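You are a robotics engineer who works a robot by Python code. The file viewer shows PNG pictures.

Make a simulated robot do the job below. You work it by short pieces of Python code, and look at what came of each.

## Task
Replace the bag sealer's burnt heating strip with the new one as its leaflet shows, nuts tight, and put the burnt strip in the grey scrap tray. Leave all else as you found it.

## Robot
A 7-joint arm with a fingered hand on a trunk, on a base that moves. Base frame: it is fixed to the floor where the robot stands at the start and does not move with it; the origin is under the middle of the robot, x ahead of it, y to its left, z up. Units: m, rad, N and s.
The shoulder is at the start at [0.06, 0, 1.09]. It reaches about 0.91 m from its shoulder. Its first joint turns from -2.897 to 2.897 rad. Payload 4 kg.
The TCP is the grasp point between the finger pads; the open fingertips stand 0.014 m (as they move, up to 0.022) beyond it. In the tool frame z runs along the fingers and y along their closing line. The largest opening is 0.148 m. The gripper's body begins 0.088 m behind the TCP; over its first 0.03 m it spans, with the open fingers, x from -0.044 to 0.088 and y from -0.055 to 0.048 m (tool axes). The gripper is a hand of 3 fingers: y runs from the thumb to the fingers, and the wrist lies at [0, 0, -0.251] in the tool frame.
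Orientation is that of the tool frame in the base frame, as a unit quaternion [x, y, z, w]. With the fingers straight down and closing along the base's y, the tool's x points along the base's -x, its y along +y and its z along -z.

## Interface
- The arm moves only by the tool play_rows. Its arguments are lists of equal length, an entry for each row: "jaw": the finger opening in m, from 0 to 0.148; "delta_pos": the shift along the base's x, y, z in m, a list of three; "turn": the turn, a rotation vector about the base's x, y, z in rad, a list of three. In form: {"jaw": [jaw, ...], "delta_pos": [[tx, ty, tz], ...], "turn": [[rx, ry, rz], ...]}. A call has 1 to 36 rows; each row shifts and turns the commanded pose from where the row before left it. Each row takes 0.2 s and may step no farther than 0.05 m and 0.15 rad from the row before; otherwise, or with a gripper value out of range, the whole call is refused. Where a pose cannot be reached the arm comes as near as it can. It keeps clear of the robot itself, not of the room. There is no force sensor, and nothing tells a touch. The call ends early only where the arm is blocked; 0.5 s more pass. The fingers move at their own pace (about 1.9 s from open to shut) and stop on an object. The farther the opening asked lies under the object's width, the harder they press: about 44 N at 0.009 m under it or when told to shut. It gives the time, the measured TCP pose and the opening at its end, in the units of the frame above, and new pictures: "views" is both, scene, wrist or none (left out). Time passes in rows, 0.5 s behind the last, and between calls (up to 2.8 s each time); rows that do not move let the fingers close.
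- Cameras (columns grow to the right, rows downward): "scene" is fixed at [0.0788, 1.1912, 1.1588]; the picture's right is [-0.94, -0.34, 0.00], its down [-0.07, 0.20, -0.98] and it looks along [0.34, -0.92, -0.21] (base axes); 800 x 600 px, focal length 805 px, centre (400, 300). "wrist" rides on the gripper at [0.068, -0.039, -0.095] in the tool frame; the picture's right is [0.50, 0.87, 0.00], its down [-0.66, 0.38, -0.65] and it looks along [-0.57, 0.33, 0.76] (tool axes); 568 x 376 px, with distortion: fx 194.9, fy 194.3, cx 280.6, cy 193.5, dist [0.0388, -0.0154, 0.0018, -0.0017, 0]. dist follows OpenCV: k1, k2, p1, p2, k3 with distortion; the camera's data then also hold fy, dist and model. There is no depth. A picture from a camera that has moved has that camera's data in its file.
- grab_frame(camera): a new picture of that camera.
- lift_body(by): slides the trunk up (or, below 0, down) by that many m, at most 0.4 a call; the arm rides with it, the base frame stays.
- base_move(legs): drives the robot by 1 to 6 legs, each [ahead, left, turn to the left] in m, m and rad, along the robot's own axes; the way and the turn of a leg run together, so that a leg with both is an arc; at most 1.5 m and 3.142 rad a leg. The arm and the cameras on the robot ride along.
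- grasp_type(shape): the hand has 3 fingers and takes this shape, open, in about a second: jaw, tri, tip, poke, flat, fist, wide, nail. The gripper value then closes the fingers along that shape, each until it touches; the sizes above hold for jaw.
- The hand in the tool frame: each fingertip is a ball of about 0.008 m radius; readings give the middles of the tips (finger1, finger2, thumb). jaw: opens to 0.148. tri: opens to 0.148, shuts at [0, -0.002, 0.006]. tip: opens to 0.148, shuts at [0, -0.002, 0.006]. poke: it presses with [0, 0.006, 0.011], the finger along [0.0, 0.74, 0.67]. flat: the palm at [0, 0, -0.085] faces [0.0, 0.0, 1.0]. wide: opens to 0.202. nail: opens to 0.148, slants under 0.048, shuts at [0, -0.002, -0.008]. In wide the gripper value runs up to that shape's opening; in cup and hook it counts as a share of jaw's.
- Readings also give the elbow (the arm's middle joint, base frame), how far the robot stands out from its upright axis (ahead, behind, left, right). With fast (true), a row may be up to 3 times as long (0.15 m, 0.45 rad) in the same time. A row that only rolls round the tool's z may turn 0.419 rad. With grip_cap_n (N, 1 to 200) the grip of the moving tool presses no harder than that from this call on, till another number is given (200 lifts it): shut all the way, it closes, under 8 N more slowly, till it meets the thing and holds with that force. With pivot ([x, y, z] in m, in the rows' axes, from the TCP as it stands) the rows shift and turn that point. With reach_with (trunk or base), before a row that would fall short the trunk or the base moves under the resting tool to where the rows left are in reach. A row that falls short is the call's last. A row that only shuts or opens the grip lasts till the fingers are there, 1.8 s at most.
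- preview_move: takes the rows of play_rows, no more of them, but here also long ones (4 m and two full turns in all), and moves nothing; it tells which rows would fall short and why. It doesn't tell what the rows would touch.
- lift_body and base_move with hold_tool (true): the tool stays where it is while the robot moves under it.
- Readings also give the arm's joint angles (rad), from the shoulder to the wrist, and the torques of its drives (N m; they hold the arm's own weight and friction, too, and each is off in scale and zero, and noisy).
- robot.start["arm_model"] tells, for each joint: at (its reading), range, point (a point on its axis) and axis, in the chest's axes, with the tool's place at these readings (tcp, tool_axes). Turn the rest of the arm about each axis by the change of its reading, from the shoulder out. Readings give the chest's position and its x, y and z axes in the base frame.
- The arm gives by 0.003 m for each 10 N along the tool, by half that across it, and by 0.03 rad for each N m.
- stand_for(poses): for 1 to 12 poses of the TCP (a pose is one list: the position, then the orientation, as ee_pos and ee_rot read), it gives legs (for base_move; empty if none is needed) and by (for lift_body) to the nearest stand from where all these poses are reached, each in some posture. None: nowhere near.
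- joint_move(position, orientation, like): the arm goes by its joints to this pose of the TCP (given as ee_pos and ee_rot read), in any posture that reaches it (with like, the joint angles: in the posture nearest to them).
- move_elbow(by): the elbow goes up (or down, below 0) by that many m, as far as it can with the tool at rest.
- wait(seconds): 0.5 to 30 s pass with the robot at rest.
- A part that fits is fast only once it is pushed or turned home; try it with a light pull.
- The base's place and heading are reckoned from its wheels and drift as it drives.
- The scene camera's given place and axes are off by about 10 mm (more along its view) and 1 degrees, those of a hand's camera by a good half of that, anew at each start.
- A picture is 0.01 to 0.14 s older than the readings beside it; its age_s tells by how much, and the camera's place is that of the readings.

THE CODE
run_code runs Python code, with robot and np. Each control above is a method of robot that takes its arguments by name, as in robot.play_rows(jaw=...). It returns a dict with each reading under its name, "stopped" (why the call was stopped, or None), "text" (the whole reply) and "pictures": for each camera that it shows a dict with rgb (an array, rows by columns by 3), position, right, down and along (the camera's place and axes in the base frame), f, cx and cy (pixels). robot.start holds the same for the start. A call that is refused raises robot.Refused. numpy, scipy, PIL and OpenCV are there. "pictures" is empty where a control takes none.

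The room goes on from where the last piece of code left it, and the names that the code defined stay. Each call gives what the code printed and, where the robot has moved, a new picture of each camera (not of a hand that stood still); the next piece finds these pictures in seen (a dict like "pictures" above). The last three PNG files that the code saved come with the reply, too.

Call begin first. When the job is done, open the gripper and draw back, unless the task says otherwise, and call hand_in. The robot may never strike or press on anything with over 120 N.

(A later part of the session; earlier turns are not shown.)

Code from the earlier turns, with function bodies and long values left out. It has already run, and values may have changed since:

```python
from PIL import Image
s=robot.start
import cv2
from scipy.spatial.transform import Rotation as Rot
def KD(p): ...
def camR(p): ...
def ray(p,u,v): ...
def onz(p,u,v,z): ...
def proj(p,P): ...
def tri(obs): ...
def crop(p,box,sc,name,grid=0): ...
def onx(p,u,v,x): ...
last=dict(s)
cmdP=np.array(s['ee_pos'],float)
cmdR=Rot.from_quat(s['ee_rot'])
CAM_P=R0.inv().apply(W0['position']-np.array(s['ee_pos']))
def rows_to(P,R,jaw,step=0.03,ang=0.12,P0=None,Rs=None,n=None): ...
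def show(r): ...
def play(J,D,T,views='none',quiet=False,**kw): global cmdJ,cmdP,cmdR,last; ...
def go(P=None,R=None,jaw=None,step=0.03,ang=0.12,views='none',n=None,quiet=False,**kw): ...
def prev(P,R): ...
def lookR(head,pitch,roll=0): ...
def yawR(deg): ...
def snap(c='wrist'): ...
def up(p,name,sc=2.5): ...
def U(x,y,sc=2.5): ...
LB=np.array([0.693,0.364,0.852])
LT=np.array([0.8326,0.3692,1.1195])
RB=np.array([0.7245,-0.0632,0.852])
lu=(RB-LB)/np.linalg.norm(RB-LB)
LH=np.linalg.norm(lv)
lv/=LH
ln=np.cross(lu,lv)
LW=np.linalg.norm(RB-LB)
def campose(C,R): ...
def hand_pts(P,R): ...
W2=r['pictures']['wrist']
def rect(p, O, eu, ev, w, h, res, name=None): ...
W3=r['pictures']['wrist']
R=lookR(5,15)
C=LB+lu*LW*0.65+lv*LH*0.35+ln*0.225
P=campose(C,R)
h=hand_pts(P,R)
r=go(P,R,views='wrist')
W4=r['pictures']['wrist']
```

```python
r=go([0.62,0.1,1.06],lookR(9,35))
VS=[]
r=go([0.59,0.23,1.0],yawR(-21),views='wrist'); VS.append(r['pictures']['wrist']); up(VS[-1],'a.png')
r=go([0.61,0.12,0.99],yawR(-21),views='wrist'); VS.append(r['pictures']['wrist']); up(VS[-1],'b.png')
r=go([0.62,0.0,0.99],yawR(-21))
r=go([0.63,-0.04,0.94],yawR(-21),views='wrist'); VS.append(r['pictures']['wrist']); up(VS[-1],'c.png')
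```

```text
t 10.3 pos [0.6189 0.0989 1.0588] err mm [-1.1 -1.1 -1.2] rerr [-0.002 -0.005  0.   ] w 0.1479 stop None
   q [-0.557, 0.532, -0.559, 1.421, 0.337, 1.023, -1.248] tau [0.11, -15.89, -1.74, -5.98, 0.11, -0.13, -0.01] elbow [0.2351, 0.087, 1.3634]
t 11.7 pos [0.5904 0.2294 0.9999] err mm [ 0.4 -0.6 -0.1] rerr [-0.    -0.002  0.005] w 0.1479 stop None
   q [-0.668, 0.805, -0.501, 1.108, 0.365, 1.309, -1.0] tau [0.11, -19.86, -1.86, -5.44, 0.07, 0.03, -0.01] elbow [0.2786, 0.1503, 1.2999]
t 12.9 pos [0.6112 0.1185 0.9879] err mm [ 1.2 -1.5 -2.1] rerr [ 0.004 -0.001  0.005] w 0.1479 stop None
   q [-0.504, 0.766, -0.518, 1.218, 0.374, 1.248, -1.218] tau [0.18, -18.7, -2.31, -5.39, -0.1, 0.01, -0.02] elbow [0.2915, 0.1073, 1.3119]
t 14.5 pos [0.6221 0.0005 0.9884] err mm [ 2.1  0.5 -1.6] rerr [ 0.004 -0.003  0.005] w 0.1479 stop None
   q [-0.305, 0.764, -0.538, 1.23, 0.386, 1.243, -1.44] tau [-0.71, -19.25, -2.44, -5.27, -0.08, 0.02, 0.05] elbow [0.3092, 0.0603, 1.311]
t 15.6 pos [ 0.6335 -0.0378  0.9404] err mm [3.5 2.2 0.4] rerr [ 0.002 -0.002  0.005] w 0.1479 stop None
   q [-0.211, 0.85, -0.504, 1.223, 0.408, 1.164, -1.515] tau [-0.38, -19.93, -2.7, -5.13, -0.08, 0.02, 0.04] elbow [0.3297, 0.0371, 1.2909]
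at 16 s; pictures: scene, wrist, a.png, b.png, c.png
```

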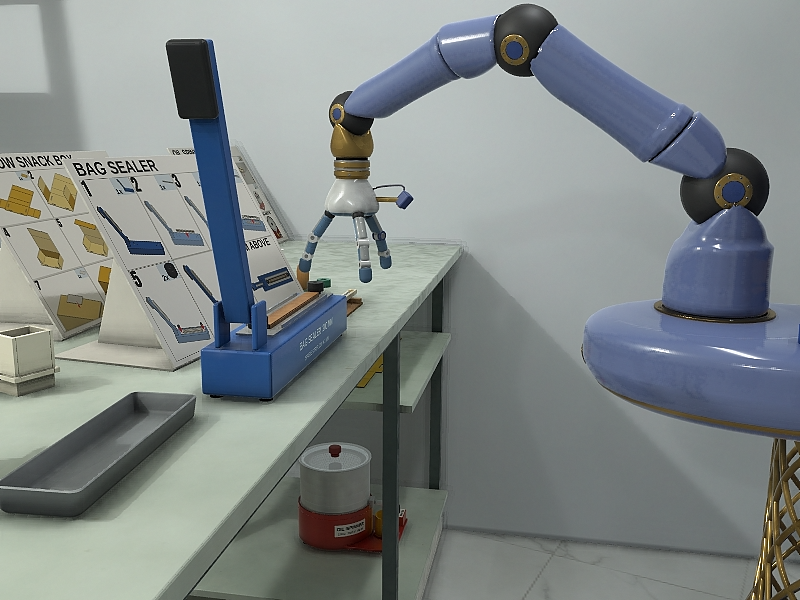

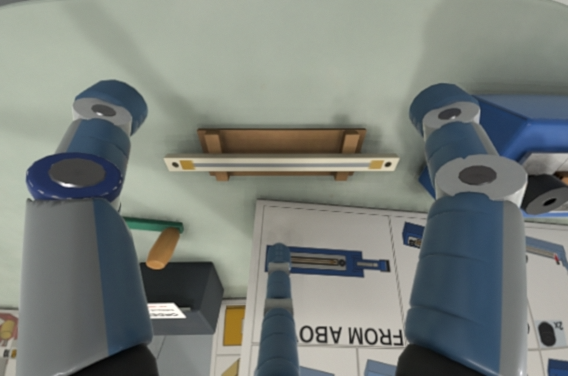

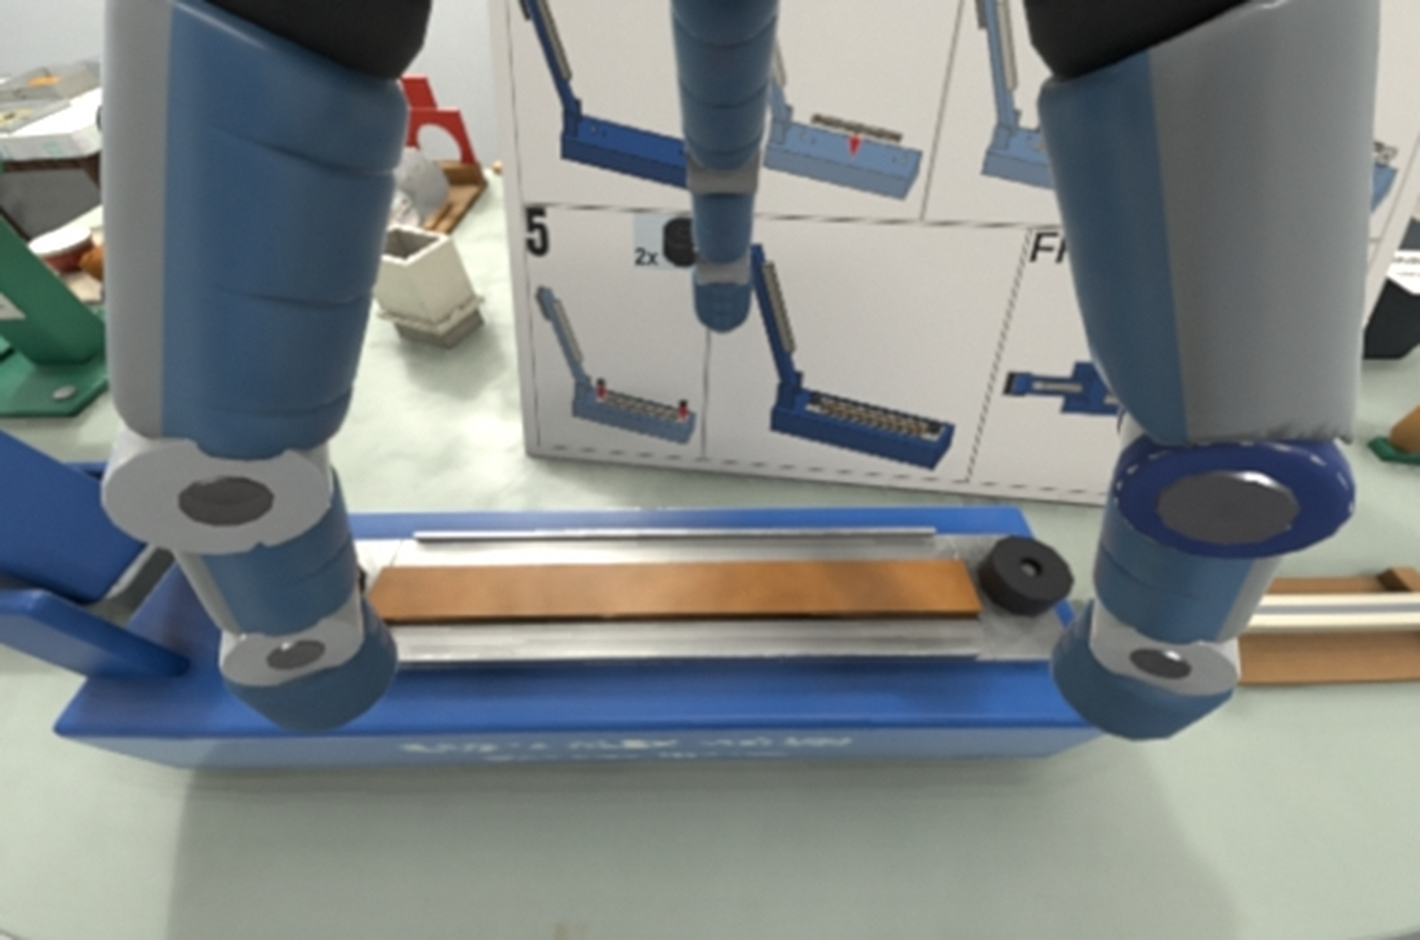

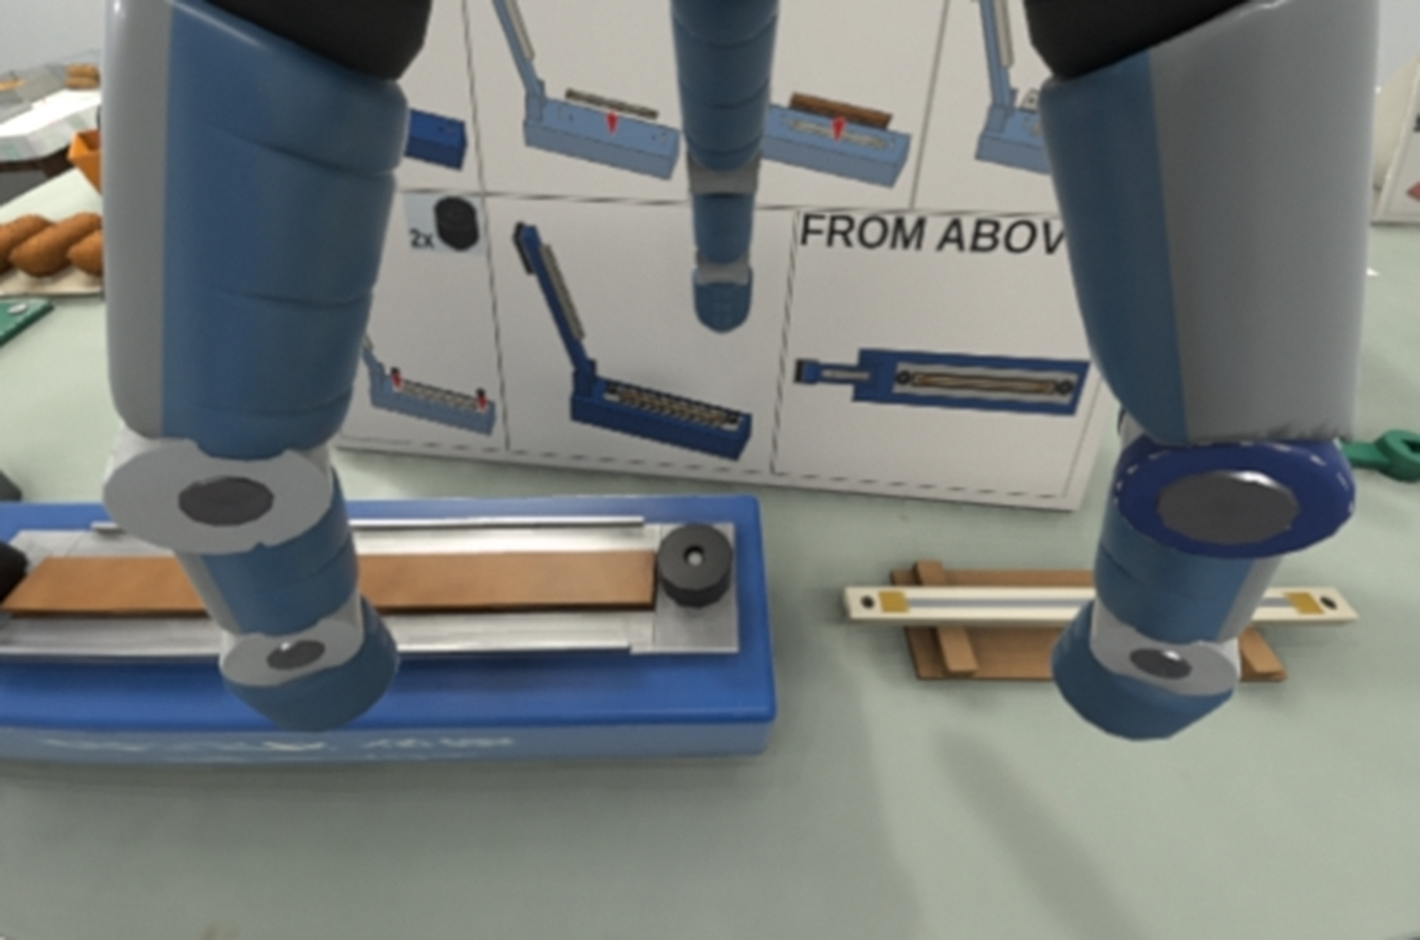

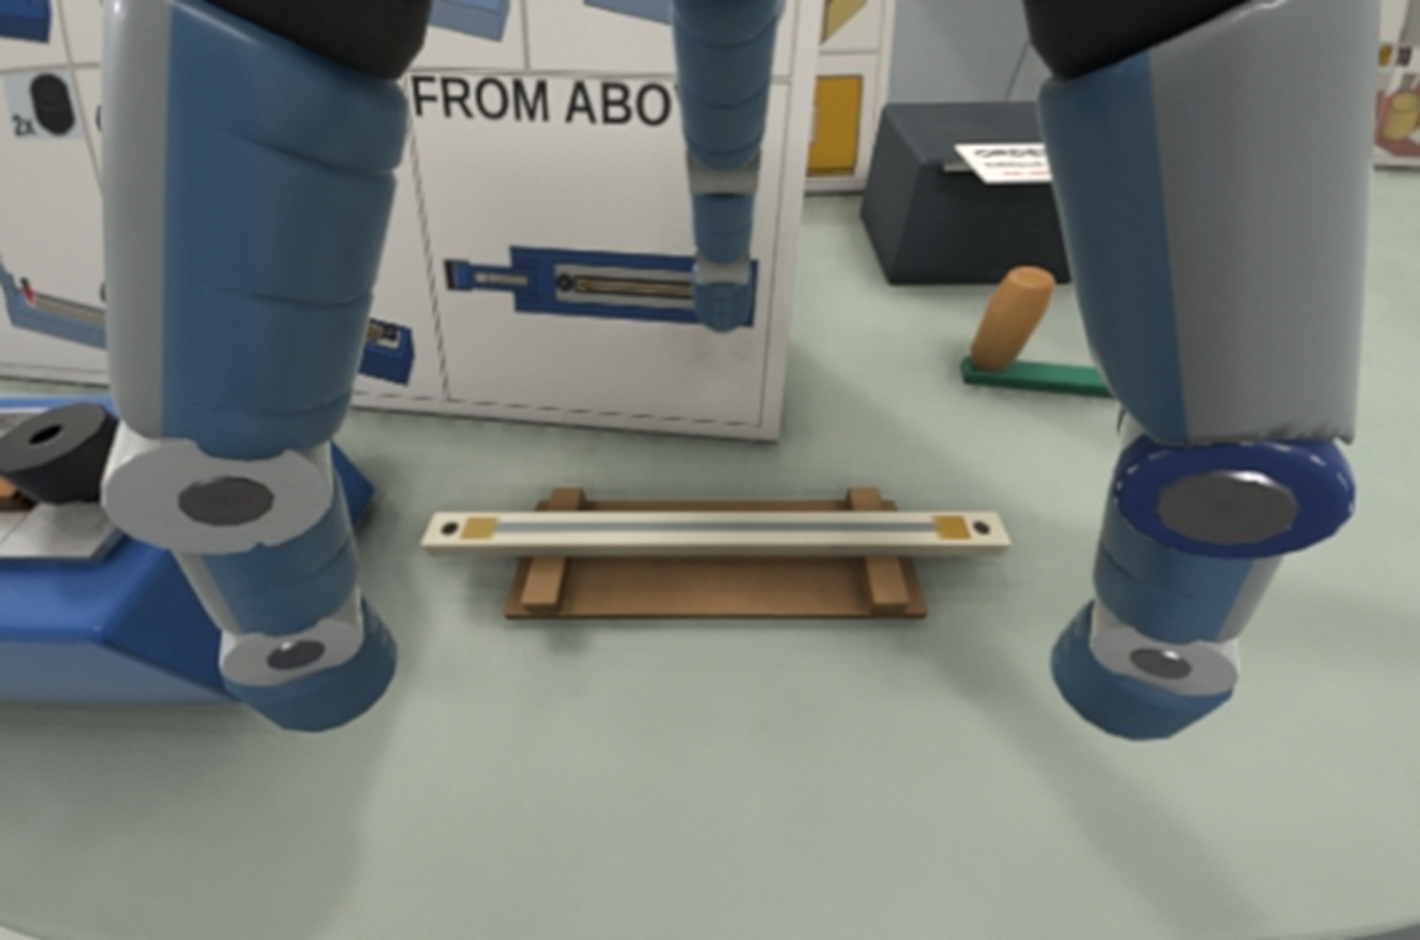

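```python
def rec(r=None):
    r=robot.grab_frame(camera='wrist'); p=dict(r['pictures']['wrist'])
    src=r if 'ee_pos' in r else last
    p['P']=np.array(src['ee_pos']);p['R']=Rot.from_quat(src['ee_rot']);p['q']=src['joint angles'];p['cmdP']=cmdP.copy();p['cmdR']=cmdR
    p['chest']=src['chest position'];p['tips']=src['fingertips']
    return p
def wait(t=0.5):
    global last
    last=robot.wait(seconds=t); return last
for i in range(3):
    show(wait(0.5))
r=robot.grab_frame(camera='wrist'); print(r.keys()); print(r['text'])
p=rec(); print(p['R'].inv().apply(p['position']-p['P']), p['R'].inv().as_matrix()@camR(p))
```

```text
t 16.1 pos [ 0.6336 -0.0377  0.9407] err mm [3.6 2.3 0.7] rerr [ 0.002 -0.002  0.005] w 0.1479 stop None
   q [-0.213, 0.848, -0.504, 1.225, 0.407, 1.164, -1.513] tau [-0.42, -20.08, -2.56, -5.45, -0.01, 0.08, 0.01] elbow [0.3302, 0.0442, 1.2834]
t 16.6 pos [ 0.6336 -0.0377  0.9407] err mm [3.6 2.3 0.7] rerr [ 0.002 -0.002  0.005] w 0.1479 stop None
   q [-0.213, 0.848, -0.504, 1.225, 0.408, 1.164, -1.513] tau [-0.31, -19.72, -2.53, -5.3, -0.04, 0.1, 0.02] elbow [0.3302, 0.0442, 1.2834]
t 17.1 pos [ 0.6336 -0.0377  0.9407] err mm [3.6 2.3 0.7] rerr [ 0.002 -0.002  0.005] w 0.1479 stop None
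   q [-0.213, 0.848, -0.504, 1.225, 0.407, 1.164, -1.513] tau [-0.22, -19.85, -2.46, -5.35, -0.05, 0.09, 0.02] elbow [0.3302, 0.0442, 1.2834]
dict_keys(['stopped', 'text', 'taken', 'pictures'])
taken
[ 0.0685 -0.0393 -0.0934] [[ 0.5001 -0.655  -0.5665]
 [ 0.8659  0.3787  0.3266]
 [ 0.0007 -0.6539  0.7567]]
at 17 s; pictures: scene, wrist
```

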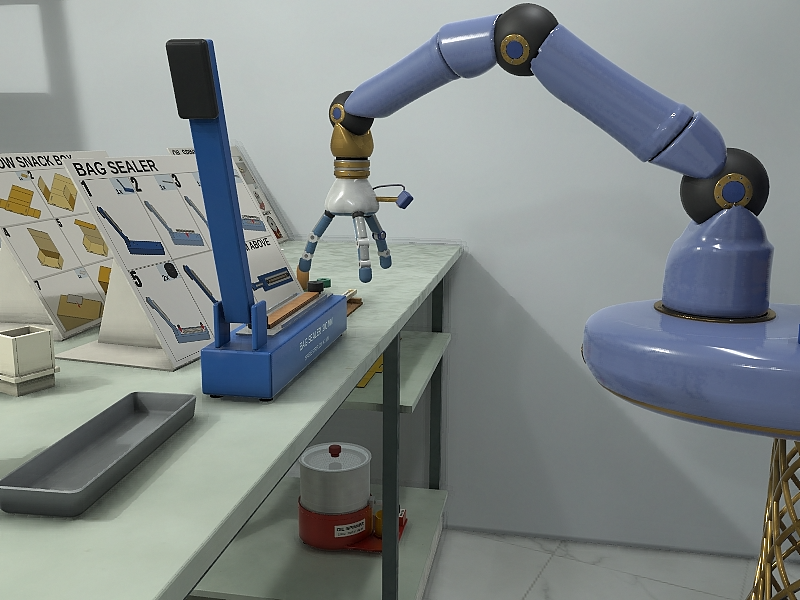

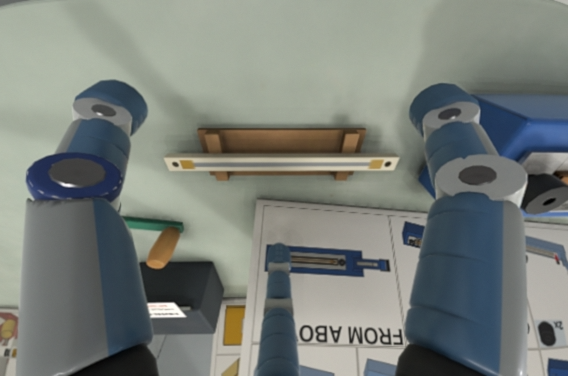

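```python
AM=s['arm_model']
def fk(q,chest,axes=np.eye(3)):
    T=np.eye(4)
    for i in range(7):
        a=np.array(AM['axis'][i]);a/=np.linalg.norm(a);pt=np.array(AM['point'][i])
        Ri=Rot.from_rotvec(a*(q[i]-AM['at'][i])).as_matrix();Ti=np.eye(4);Ti[:3,:3]=Ri;Ti[:3,3]=pt-Ri@pt;T=T@Ti
    P=T[:3,:3]@np.array(AM['tcp'])+T[:3,3]; R=T[:3,:3]@np.array(AM['tool_axes']).T
    return np.array(chest)+P,Rot.from_matrix(R)
CAL=[rec()]
poses=[([0.60,-0.05,0.96],yawR(-50)),([0.60,-0.05,0.97],yawR(-81)),([0.61,-0.04,0.99],yawR(-120)),([0.61,-0.04,1.0],yawR(-160)),([0.60,-0.10,0.96],yawR(-100)),
       ([0.60,-0.06,0.95],yawR(-35)),([0.61,-0.03,0.97],yawR(10)),([0.62,0.0,0.99],yawR(45)),([0.60,-0.03,0.96],lookR(9,65)),([0.60,-0.03,0.97],lookR(9,35)),([0.60,0.06,0.99],yawR(-21))]
for P,R in poses:
    go(P,R,quiet=True); wait(0.5); p=rec(); CAL.append(p)
    f,Rf=fk(p['q'],p['chest'])
    print('ee-cmd',np.round((p['P']-cmdP)*1e3,1),'fk-cmd',np.round((f-cmdP)*1e3,1),'cam-cmd',np.round((p['position']-cmdR.apply([0.068,-0.039,-0.095])-cmdP)*1e3,1),'camtool',p['R'].inv().apply(p['position']-p['P']),'rerr',np.round((p['R']*cmdR.inv()).as_rotvec(),4),p['chest'])
def sheet(ps,name,cols=3):
    rows=(len(ps)+cols-1)//cols; S=Image.new('RGB',(568*cols,376*rows))
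    for i,p in enumerate(ps): S.paste(Image.fromarray(p['rgb']),((i%cols)*568,(i//cols)*376))
    S.save(name)
sheet(CAL,'a.png')
```

```text
ee-cmd [1.8 0.5 0. ] fk-cmd [ 0.8 -0.9 -1.1] cam-cmd [ 1.3 -2.  -1.7] camtool [ 0.0665 -0.0409 -0.0933] rerr [ 0.     -0.      0.0017] [-0.0003, 0.0004, 1.0891]
ee-cmd [-0.6 -1.  -0.9] fk-cmd [-0.6 -1.1 -0.8] cam-cmd [ 0.1 -1.5 -2. ] camtool [ 0.0673 -0.0382 -0.0941] rerr [-0.0028 -0.0002  0.003 ] [-0.0003, 0.0004, 1.0888]
ee-cmd [ 1.4 -0.9 -0.1] fk-cmd [-0.7 -1.1 -1.3] cam-cmd [ 2. -2. -2.] camtool [ 0.0672 -0.0378 -0.0933] rerr [-0.0027  0.0007  0.0018] [-0.0003, 0.0004, 1.0891]
ee-cmd [ 2.2 -1.5 -0.9] fk-cmd [ 0.9 -2.8 -0.3] cam-cmd [ 0.2 -1.1 -1.4] camtool [ 0.0664 -0.0397 -0.0946] rerr [-0.002  -0.0003  0.0026] [0.0009, -0.0009, 1.0908]
ee-cmd [ 0.3 -0.7 -1.4] fk-cmd [-0.6 -0.6 -0.2] cam-cmd [-0.9 -1.9 -2.3] camtool [ 0.0667 -0.04   -0.094 ] rerr [0.0002 0.0028 0.0032] [0.0003, 0.0004, 1.0896]
ee-cmd [ 2.5 -0.3 -1. ] fk-cmd [ 1.6 -0.4  0.6] cam-cmd [ 2.6 -1.8 -0.5] camtool [ 0.0673 -0.0401 -0.0953] rerr [0.0006 0.0019 0.0015] [0.0003, 0.0004, 1.0899]
ee-cmd [ 1.5 -1.3 -1.8] fk-cmd [ 1.2 -1.  -0.6] cam-cmd [ 3.  -2.1 -1.5] camtool [ 0.0671 -0.04   -0.095 ] rerr [-0.0042  0.0016  0.0057] [0.0003, 0.0004, 1.0896]
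ee-cmd [ 0.5 -1.3 -0.1] fk-cmd [ 1.1 -2.1 -0. ] cam-cmd [ 2.1 -0.5 -2.6] camtool [ 0.0664 -0.0397 -0.0924] rerr [-0.0018 -0.0008  0.0005] [0.0006, -0.0007, 1.0908]
ee-cmd [ 2.  -2.  -1.9] fk-cmd [ 1.3 -2.6 -1.9] cam-cmd [ 2.  -2.4 -3.2] camtool [ 0.068  -0.039  -0.0936] rerr [0.0009 0.0026 0.006 ] [0.0006, -0.0007, 1.0908]
ee-cmd [ 0.5 -1.2  0.8] fk-cmd [ 1.5 -1.8  0.9] cam-cmd [ 1.9 -1.   0.2] camtool [ 0.0672 -0.0381 -0.094 ] rerr [-0.0019  0.0005  0.0045] [0.0006, -0.0001, 1.0899]
ee-cmd [1.  0.4 1.9] fk-cmd [1.7 0.4 2.7] cam-cmd [ 2.4 -0.1  2.2] camtool [ 0.0667 -0.0388 -0.0953] rerr [-0.     -0.      0.0023] [0.0006, 0.0, 1.0899]
at 42 s; pictures: scene, wrist, a.png
```

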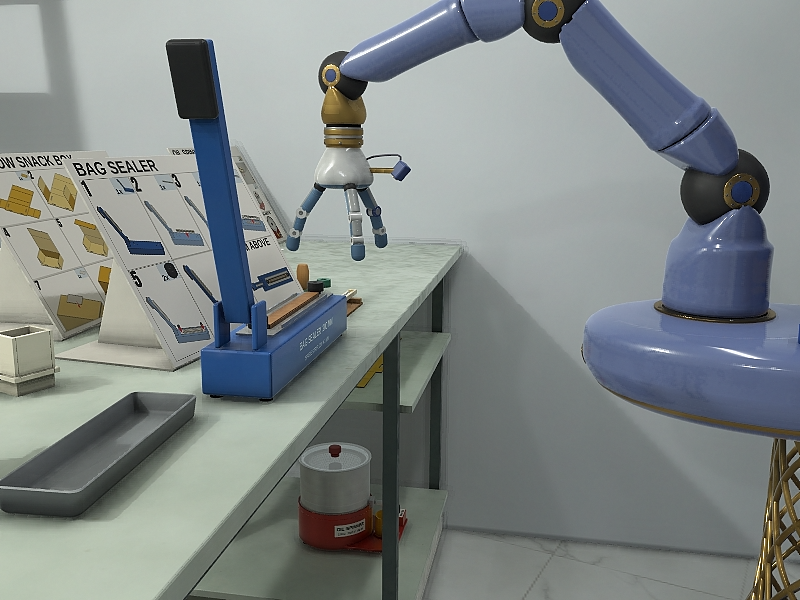

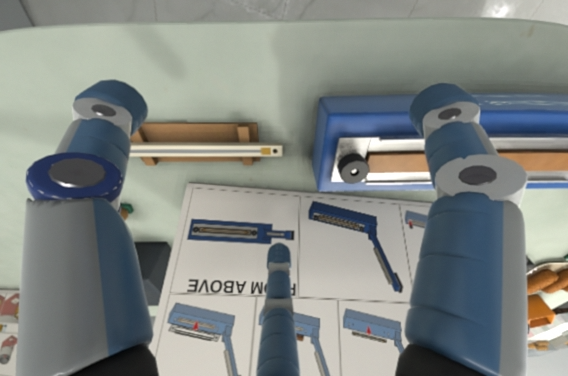

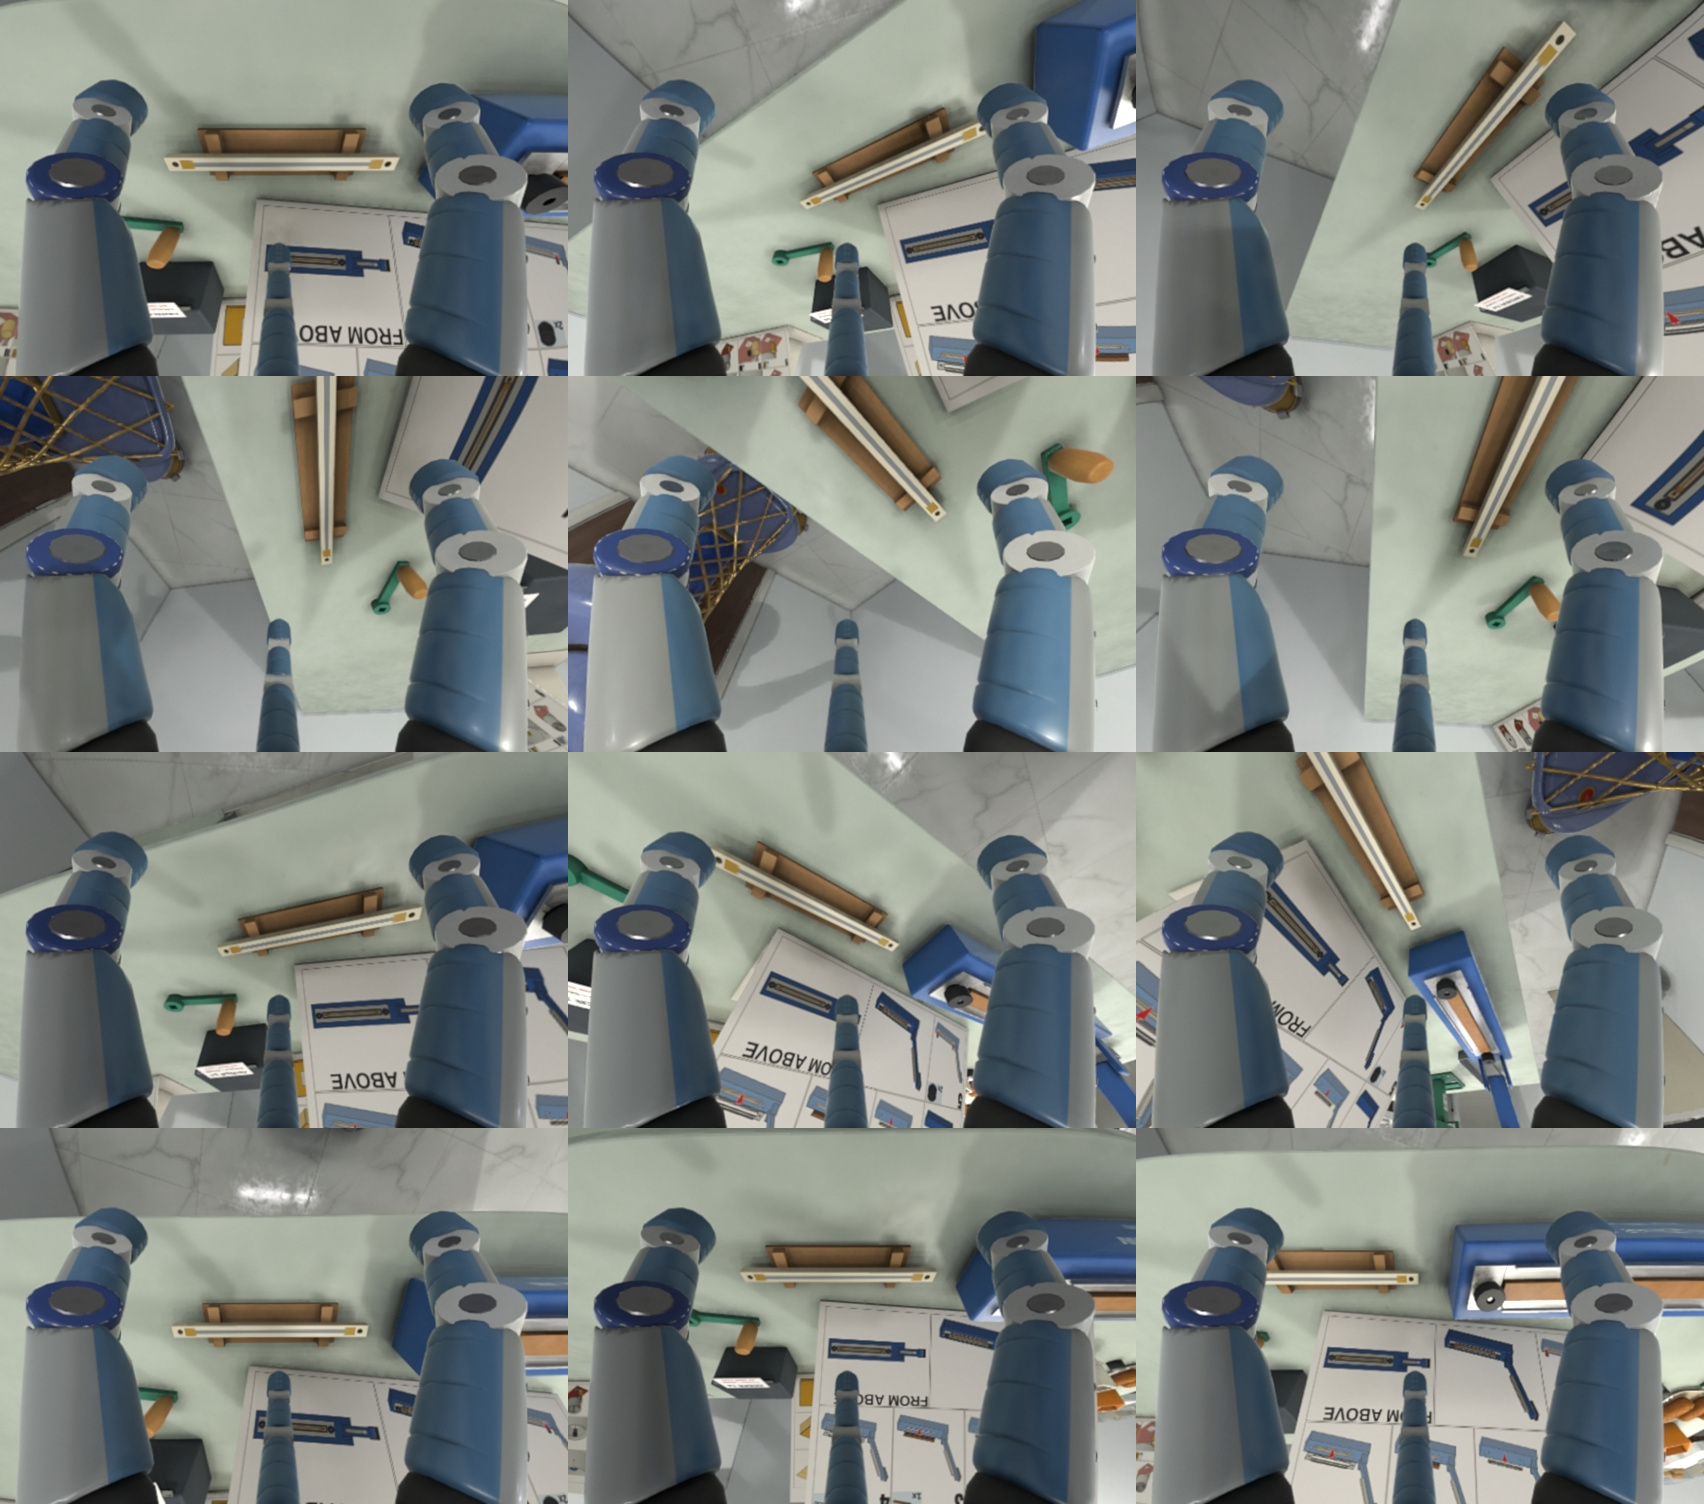

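```python
from scipy.optimize import least_squares
def darkc(p,uv,rad=4):
    g=p['rgb'].astype(float).mean(2); u,v=uv
    u0,v0=int(round(u)),int(round(v))
    if not(6<u0<561 and 6<v0<369): return None
    w=cv2.GaussianBlur(g,(0,0),0.8)[v0-3:v0+4,u0-3:u0+4]; j,i=np.unravel_index(w.argmin(),w.shape); u0+=i-3;v0+=j-3
    w=g[v0-rad:v0+rad+1,u0-rad:u0+rad+1]; 
    th=(w.min()+np.percentile(w,75))/2
    m=(w<th).astype('u1'); n,l=cv2.connectedComponents(m,connectivity=4); m=l==l[rad,rad]
    wt=np.clip(th-w,0,None)*m; yy,xx=np.mgrid[-rad:rad+1,-rad:rad+1]
    return (u0+(wt*xx).sum()/wt.sum(), v0+(wt*yy).sum()/wt.sum())
hA={0:(387.5,164),2:(424,39),6:(411,163),7:(323,193),8:(278,171),9:(359,203),10:(363,149),11:(275,151)}
hB={0:(175.5,164),1:(238,204),2:(286,205),3:(326,183.5),4:(369,138),5:(335,176),6:(224,197),7:(152,108),9:(180,204),10:(180,149)}
obsA={k:darkc(CAL[k],v) for k,v in hA.items()}; obsB={k:darkc(CAL[k],v) for k,v in hB.items()}
print(obsA,obsB)
print(tri([(CAL[k],*v) for k,v in obsA.items()])); print(tri([(CAL[k],*v) for k,v in obsB.items()]))
# finger mask
st=np.stack([p['rgb'].astype(float) for p in CAL]); 
mask=np.zeros((376,568),'u1')
cv2.fillPoly(mask,[np.array([(70,75),(150,75),(152,120),(135,150),(130,210),(150,290),(165,376),(10,376),(18,170),(60,140)]),np.array([(405,80),(482,80),(485,140),(530,160),(535,376),(392,376),(405,280),(428,195),(420,140),(405,120)]),np.array([(263,238),(295,238),(305,376),(252,376)])],1)
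OPENMASK=mask
O=LB+lv*LH; res=0.001
def masked(p):
    q=dict(p); im=p['rgb'].copy(); q['rgb']=np.dstack([cv2.cvtColor(im,cv2.COLOR_RGB2GRAY),(1-mask)*255,np.zeros_like(mask)]).astype('u1'); return q
RL=[rect(masked(p),O,lu,-lv,LW,LH,res) for p in CAL]
ref=RL[11]
valid=cv2.erode((ref[:,:,1]>250).astype('u1'),np.ones((31,31),'u1'))
pts=cv2.goodFeaturesToTrack(cv2.GaussianBlur(ref[:,:,0],(0,0),2),40,0.05,18,mask=valid,blockSize=11)[:,0].astype(int)
tracks=[]
for x,y in pts:
    if x<22 or y<22 or x>ref.shape[1]-23 or y>ref.shape[0]-23: continue
    t=cv2.GaussianBlur(ref[:,:,0],(0,0),1.2)[y-13:y+14,x-13:x+14]; tr={}
    for k,im in enumerate(RL):
        w=im[y-21:y+22,x-21:x+22]
        if w[4:-4,4:-4,1].min()<250: continue
        c=cv2.matchTemplate(cv2.GaussianBlur(im[:,:,0],(0,0),1.2)[y-21:y+22,x-21:x+22],t,cv2.TM_CCOEFF_NORMED); j,i=np.unravel_index(c.argmax(),c.shape)
        if c.max()<0.9 or min(i,j)==0 or max(i,j)==16: continue
        dx=(c[j,i-1]-c[j,i+1])/(2*(c[j,i-1]-2*c[j,i]+c[j,i+1])); dy=(c[j-1,i]-c[j+1,i])/(2*(c[j-1,i]-2*c[j,i]+c[j+1,i]))
        X=O+lu*(x+i-8+dx)*res-lv*(y+j-8+dy)*res; tr[k]=tuple(proj(CAL[k],X)[0])
    if len(tr)>=4: tracks.append(tr)
print(len(tracks),[len(t) for t in tracks])
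```

```text
{0: (np.float64(387.37197747598543), np.float64(163.64624047697913)), 2: (np.float64(423.8847994111152), np.float64(39.059532572690465)), 6: (np.float64(411.22007255139056), np.float64(162.5534058847239)), 7: (np.float64(322.05141129032256), np.float64(192.89314516129033)), 8: (np.float64(277.0987415295256), np.float64(171.42400774443368)), 9: (np.float64(359.435175879397), np.float64(202.7110552763819)), 10: (np.float64(358.7376033057851), np.float64(148.73588154269973)), 11: (np.float64(274.63515228426394), np.float64(150.6046954314721))} {0: (np.float64(175.04158860996628), np.float64(163.95991007868116)), 1: (np.float64(239.98353096179184), np.float64(203.23517786561266)), 2: (np.float64(285.90934579439255), np.float64(204.15046728971961)), 3: (np.float64(326.3642297650131), np.float64(183.1723237597911)), 4: (np.float64(369.02351046698874), np.float64(137.1024154589372)), 5: (np.float64(335.4422053231939), np.float64(174.43460076045628)), 6: (np.float64(225.78171091445427), np.float64(198.76401179941004)), 7: (np.float64(149.3875730544448), np.float64(107.5841279606275)), 9: (np.float64(179.7794332456909), np.float64(203.50482033304118)), 10: (np.float64(181.66560073092737), np.float64(148.74783005938784))}
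(array([0.6405, 0.0642, 0.8741]), [0.0027, 0.0052, 0.0024, 0.0027, 0.0047, 0.0005, 0.0012, 0.0048])
(array([ 0.6788, -0.1357,  0.8651]), [0.0017, 0.0011, 0.0007, 0.0021, 0.0031, 0.0051, 0.0016, 0.0037, 0.0031, 0.0017])
2 [4, 4]
at 42 s; pictures: none, as the robot has not moved
```

```python
NOMP=np.array([0.068,-0.039,-0.095])
NOMR=Rot.from_matrix(np.mean([p['R'].inv().as_matrix()@camR(p) for p in CAL],0))
camP_mean=np.mean([p['R'].inv().apply(p['position']-p['P']) for p in CAL],0); print(camP_mean)
fkoff=np.mean([p['P']-fk(p['q'],p['chest'])[0] for p in CAL],0); print(fkoff, np.mean([(p['R']*fk(p['q'],p['chest'])[1].inv()).as_rotvec() for p in CAL],0), np.std([(p['R']*fk(p['q'],p['chest'])[1].inv()).as_rotvec() for p in CAL],0),np.std([(p['R']*(Rot.from_matrix(camR(p))*NOMR.inv()).inv()).as_rotvec() for p in CAL],0))
fkR=Rot.from_rotvec(np.mean([(p['R']*fk(p['q'],p['chest'])[1].inv()).as_rotvec() for p in CAL],0))
def best(p):
    f,Rf=fk(p['q'],p['chest']); Rc=Rot.from_matrix(camR(p))*NOMR.inv()
    R=Rot.concatenate([p['R'],fkR*Rf,Rc]).mean()
    P=(p['P']+(f+fkoff)+(p['position']-R.apply(camP_mean)))/3
    return P,R
MOUNT=np.zeros(6)
def cam(p,m=None,dp=np.zeros(6)):
    m=MOUNT if m is None else m
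    if 'bP' not in p: p['bP'],p['bR']=best(p)
    P=p['bP']+dp[:3];R=Rot.from_rotvec(dp[3:])*p['bR']
    q=dict(p); q['position']=P+R.apply(camP_mean+m[:3]); M=(R*NOMR*Rot.from_rotvec(m[3:])).as_matrix()
    q['right'],q['down'],q['along']=M.T; return q
def BA(views,tracks,m0,fixm=False,sp=0.0005,sr=0.001,spx=0.4):
    X0=np.array([tri([(cam(views[k],m0),*v) for k,v in t.items()])[0] for t in tracks]); nv=len(views)
    byv=[[(i,t[k]) for i,t in enumerate(tracks) if k in t] for k in range(nv)]
    def f(x):
        m=m0 if fixm else x[:6];d=x[6:6+6*nv].reshape(nv,6);X=x[6+6*nv:].reshape(-1,3)
        out=[(x[:3]-(m0[:3] if fixm else 0))/0.006,(x[3:6]-(m0[3:] if fixm else 0))/0.012,(d[:,:3]/sp).ravel(),(d[:,3:]/sr).ravel()]
        for k in range(nv):
            if byv[k]: out.append(((proj(cam(views[k],m,d[k]),X[[i for i,_ in byv[k]]])-np.array([v for _,v in byv[k]]))/spx).ravel())
        return np.concatenate(out)
    sol=least_squares(f,np.r_[m0,np.zeros(6*nv),X0.ravel()],x_scale=0.001,loss='soft_l1',f_scale=2,max_nfev=30)
    x=sol.x; cov=np.linalg.pinv(sol.jac.T@sol.jac)
    print('mount',x[:6],'sd',np.sqrt(np.diag(cov))[:6],'rms px',np.sqrt(np.mean(sol.fun[6+6*nv:]**2))*spx)
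    return x[:6],x[6:6+6*nv].reshape(nv,6),x[6+6*nv:].reshape(-1,3)
m,d,X=BA(CAL,[obsA,obsB],np.zeros(6)); print(X,np.linalg.norm(X[0]-X[1])); print(d)
MOUNT=m
```

```text
[ 0.0671 -0.0393 -0.094 ]
[ 0.0005  0.0004 -0.0003] [ 0.0004 -0.0005  0.0002] [0.0016 0.0012 0.0012] [0.0008 0.001  0.0013]
mount [-0.0036  0.0046  0.0027 -0.0098  0.0003 -0.003 ] sd [0.0012 0.0012 0.0018 0.0048 0.0055 0.0047] rms px 0.1151683620908705
[[ 0.6411  0.0621  0.8817]
 [ 0.6728 -0.1262  0.8817]] 0.19089129622545314
[[ 0.0001 -0.0007  0.0002 -0.0002 -0.0001 -0.0001]
 [ 0.0001  0.0001  0.0001 -0.     -0.0001  0.0001]
 [ 0.0003 -0.0001  0.     -0.0001 -0.0001 -0.0001]
 [ 0.0001 -0.      0.0001 -0.     -0.0001  0.    ]
 [-0.0001  0.0004 -0.0003  0.0003  0.0001  0.0001]
 [-0.     -0.0002  0.0001 -0.0001 -0.     -0.0001]
 [-0.0001 -0.0001  0.0001 -0.      0.     -0.    ]
 [-0.0003  0.0003 -0.0002  0.0002  0.0001 -0.    ]
 [ 0.     -0.      0.      0.     -0.     -0.    ]
 [-0.0001  0.0005  0.      0.0002  0.      0.0001]
 [ 0.0001 -0.0002 -0.     -0.0001 -0.     -0.0001]
 [-0.0003  0.0001 -0.0001  0.      0.0001  0.    ]]
at 42 s; pictures: none, as the robot has not moved
```

```python
def leaftracks(views,refi,O,lu,lv,sr=12,thr=0.85):
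    RL=[rect(masked(cam(p)),O,lu,-lv,LW,LH,res) for p in views]; ref=RL[refi]
    valid=cv2.erode((ref[:,:,1]>200).astype('u1'),np.ones((29,29),'u1'))
    pts=cv2.goodFeaturesToTrack(cv2.GaussianBlur(ref[:,:,0],(0,0),2),25,0.02,20,mask=valid,blockSize=11)[:,0].astype(int)
    B=[np.pad(cv2.GaussianBlur(im[:,:,0],(0,0),1.5),40,'edge') for im in RL]; V=[np.pad(im[:,:,1],40) for im in RL]
    tracks=[];h=12
    for x,y in pts:
        X_,Y_=x+40,y+40
        t=B[refi][Y_-h:Y_+h+1,X_-h:X_+h+1]; tr={}
        for k in range(len(views)):
            c=cv2.matchTemplate(B[k][Y_-h-sr:Y_+h+sr+1,X_-h-sr:X_+h+sr+1],t,cv2.TM_CCOEFF_NORMED); j,i=np.unravel_index(c.argmax(),c.shape)
            if c.max()<thr or min(i,j)==0 or max(i,j)==2*sr: continue
            if V[k][Y_+j-sr-h:Y_+j-sr+h+1,X_+i-sr-h:X_+i-sr+h+1].min()<200: continue
            dx=(c[j,i-1]-c[j,i+1])/(2*(c[j,i-1]-2*c[j,i]+c[j,i+1])); dy=(c[j-1,i]-c[j+1,i])/(2*(c[j-1,i]-2*c[j,i]+c[j+1,i]))
            X=O+lu*(x+i-sr+dx)*res-lv*(y+j-sr+dy)*res; tr[k]=tuple(proj(cam(views[k]),X)[0])
        if len(tr)>=4: tracks.append(tr)
    return tracks,RL
tracks,RL=leaftracks(CAL,11,O,lu,lv); print([len(t) for t in tracks])
Xs=[tri([(cam(CAL[k]),*v) for k,v in t.items()]) for t in tracks]
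for X,e in Xs: print(X,round((X-LB)@ln,4),max(e))
Image.fromarray(np.vstack([np.hstack([r_[:,:,0] for r_ in RL[i:i+4]]) for i in (0,4,8)])).save('a.png')
```

```text
[6, 5, 4, 5, 4, 4, 5, 7]
[ 0.7455 -0.0311  0.9124] 0.0073 0.001
[ 0.7552 -0.0306  0.9293] 0.0065 0.0009
[0.7785 0.0421 0.9765] 0.003 0.0009
[0.7394 0.0697 0.9115] 0.0056 0.0008
[ 0.781  -0.0139  0.975 ] 0.0038 0.0008
[0.7286 0.1262 0.8978] 0.0052 0.0006
[0.7185 0.131  0.8795] 0.0054 0.0009
[0.7177 0.108  0.8743] 0.0052 0.0011
at 42 s; pictures: a.png
```

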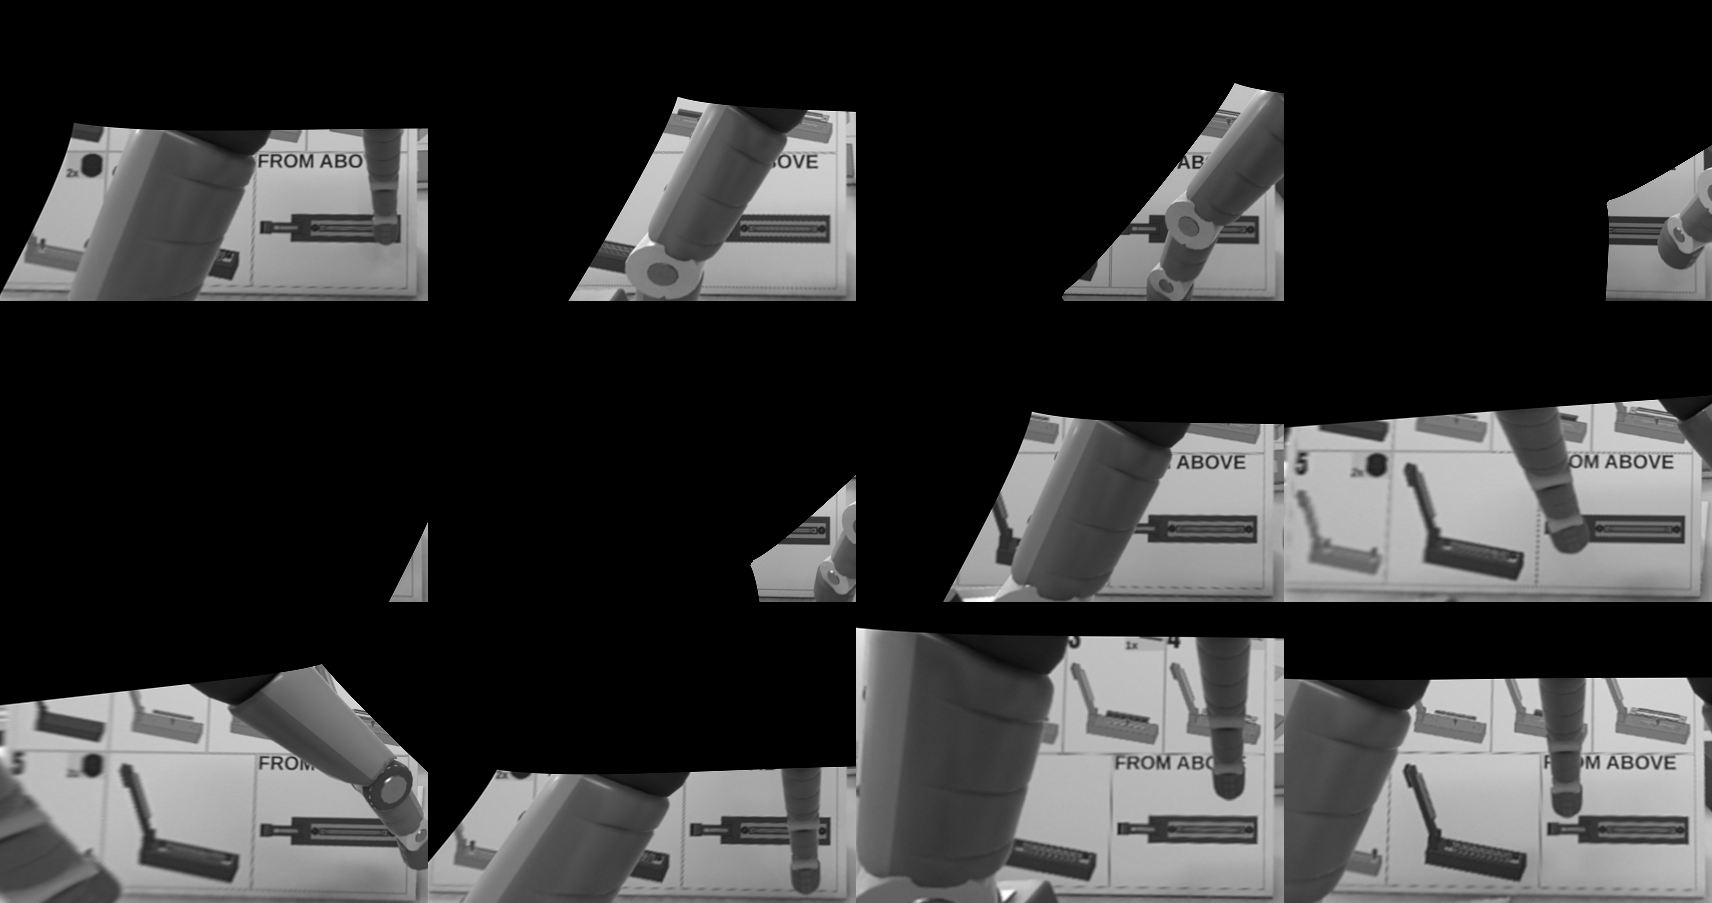

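```python
m,d,X=BA(CAL,[obsA,obsB]+tracks,MOUNT); MOUNT=m; print(X[:2])
SV=[]
for P,R in [([0.60,0.14,0.985],yawR(-21)),([0.60,0.17,0.985],yawR(30)),([0.585,0.25,0.99],yawR(69)),([0.575,0.28,0.99],yawR(20)),([0.56,0.28,0.99],yawR(-5)),([0.59,0.2,0.99],yawR(-70))]:
    go(P,R,quiet=True); wait(0.5); SV.append(rec()); print(last['joint angles'])
sheet(SV,'a.png')
```

```text
mount [-0.0045  0.004   0.0027 -0.0075  0.0037 -0.0017] sd [0.0006 0.0007 0.0017 0.0026 0.0034 0.0038] rms px 0.10773373018325494
[[ 0.6412  0.0621  0.8812]
 [ 0.6728 -0.1262  0.8813]]
[-0.548, 0.744, -0.506, 1.269, 0.36, 1.215, -1.175]
[-0.483, 0.75, -0.316, 1.204, 0.225, 1.222, -1.93]
[-0.518, 0.782, -0.141, 1.103, 0.103, 1.258, -2.391]
[-0.654, 0.812, -0.312, 1.072, 0.234, 1.288, -1.557]
[-0.74, 0.778, -0.422, 1.162, 0.305, 1.264, -1.154]
[-0.717, 0.806, -0.658, 1.208, 0.483, 1.281, -0.274]
at 55 s; pictures: scene, wrist, a.png
```

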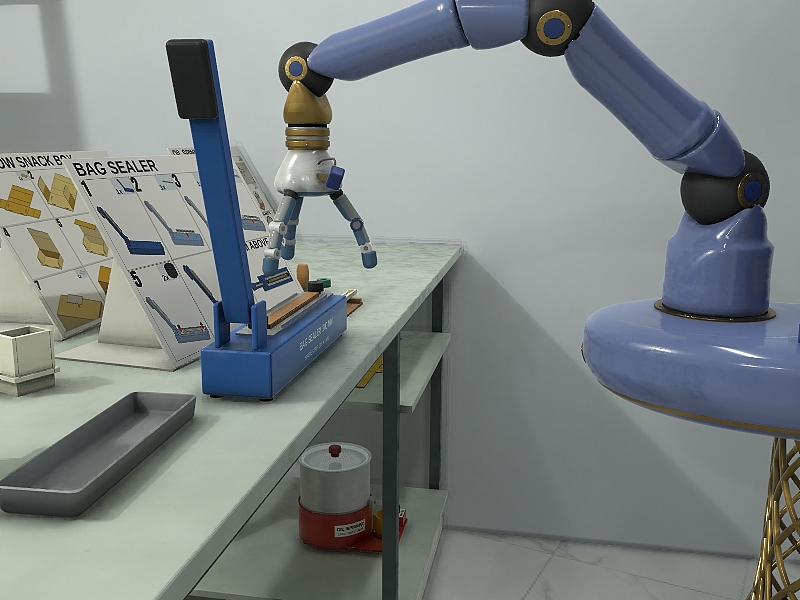

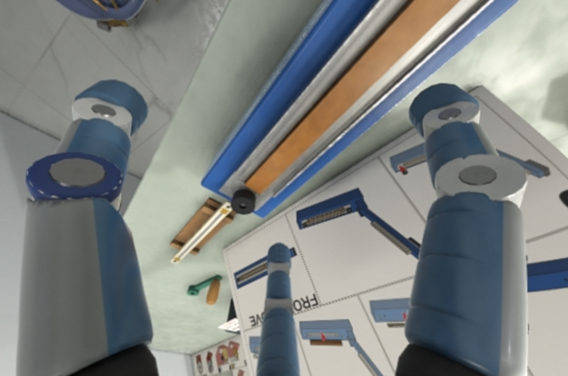

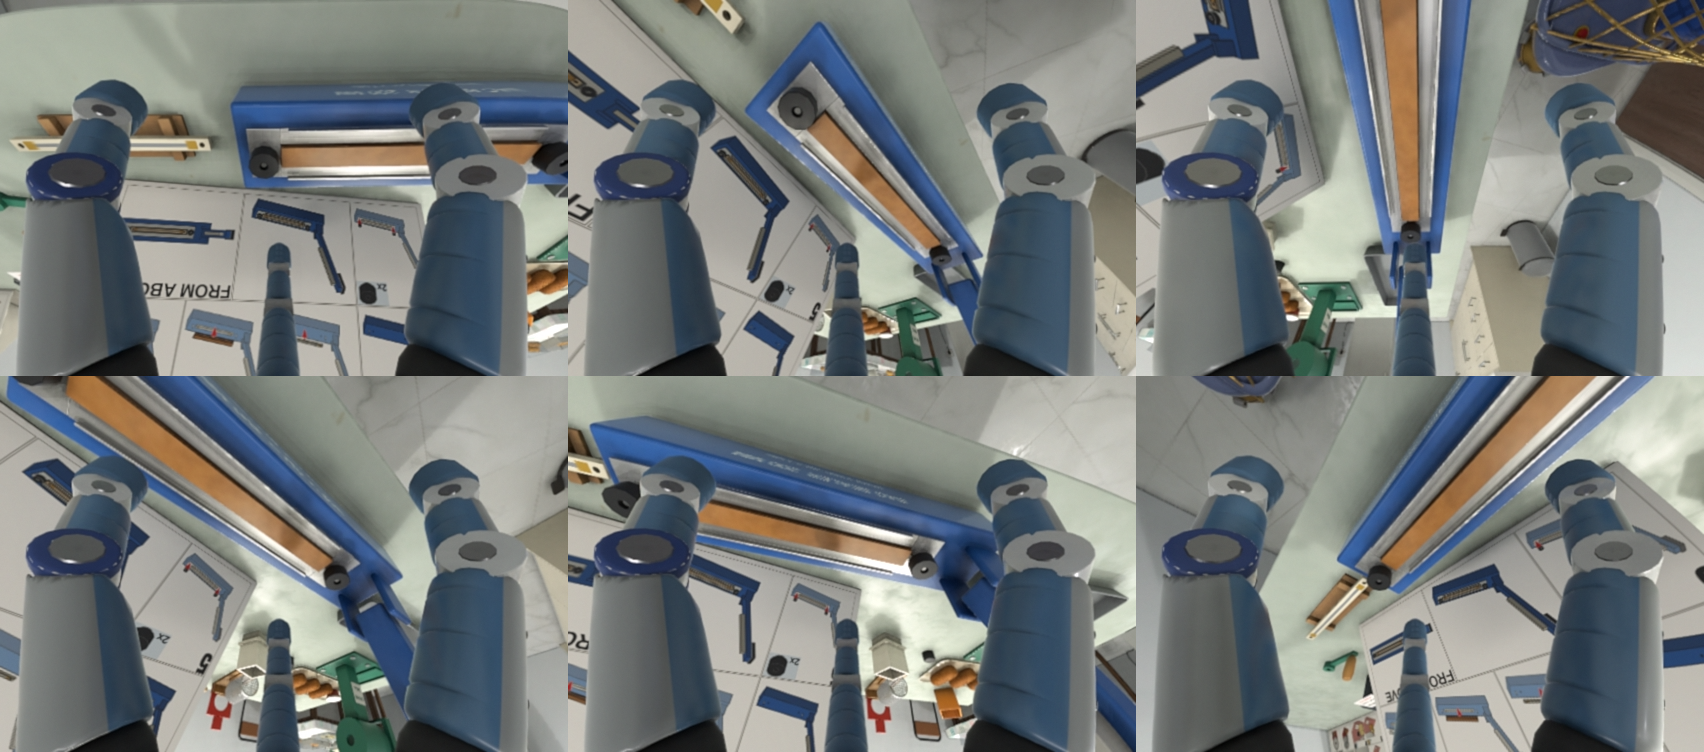

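```python
from PIL import ImageDraw
def tiles(items,name,half=30,sc=8,cols=4,gamma=1.0,marks=None):
    rows=(len(items)+cols-1)//cols; w=2*half*sc; S=Image.new('RGB',(w*cols,w*rows))
    for i,(p,u,v) in enumerate(items):
        u0,v0=int(u)-half,int(v)-half
        a=(255*(p['rgb']/255.)**gamma).astype('u1')
        im=Image.fromarray(a).crop((u0,v0,u0+2*half,v0+2*half)).resize((w,w),Image.BICUBIC); d=ImageDraw.Draw(im)
        for x in range((u0//10+1)*10,u0+2*half,10):
            X=(x-u0+.5)*sc; d.line([X,0,X,6],fill='red'); d.text((X+2,6),str(x),fill='red')
        for y in range((v0//10+1)*10,v0+2*half,10):
            Y=(y-v0+.5)*sc; d.line([0,Y,6,Y],fill='red'); d.text((8,Y-5),str(y),fill='red')
        if marks is not None:
            for mu,mv in proj(cam(p) if 'P' in p else p,marks):
                X=(mu-u0+.5)*sc;Y=(mv-v0+.5)*sc; d.ellipse([X-1.5,Y-1.5,X+1.5,Y+1.5],fill='lime')
        S.paste(im,((i%cols)*w,(i//cols)*w))
    S.save(name)
tiles([(SV[0],264,160),(SV[1],229,107),(SV[5],243,201),(CAL[11],353,168),(SV[1],372,255),(SV[2],274,233),(SV[3],336,202),(SV[4],354,190)],'a.png',half=25,gamma=0.6)
```

```text
at 55 s; pictures: a.png
```

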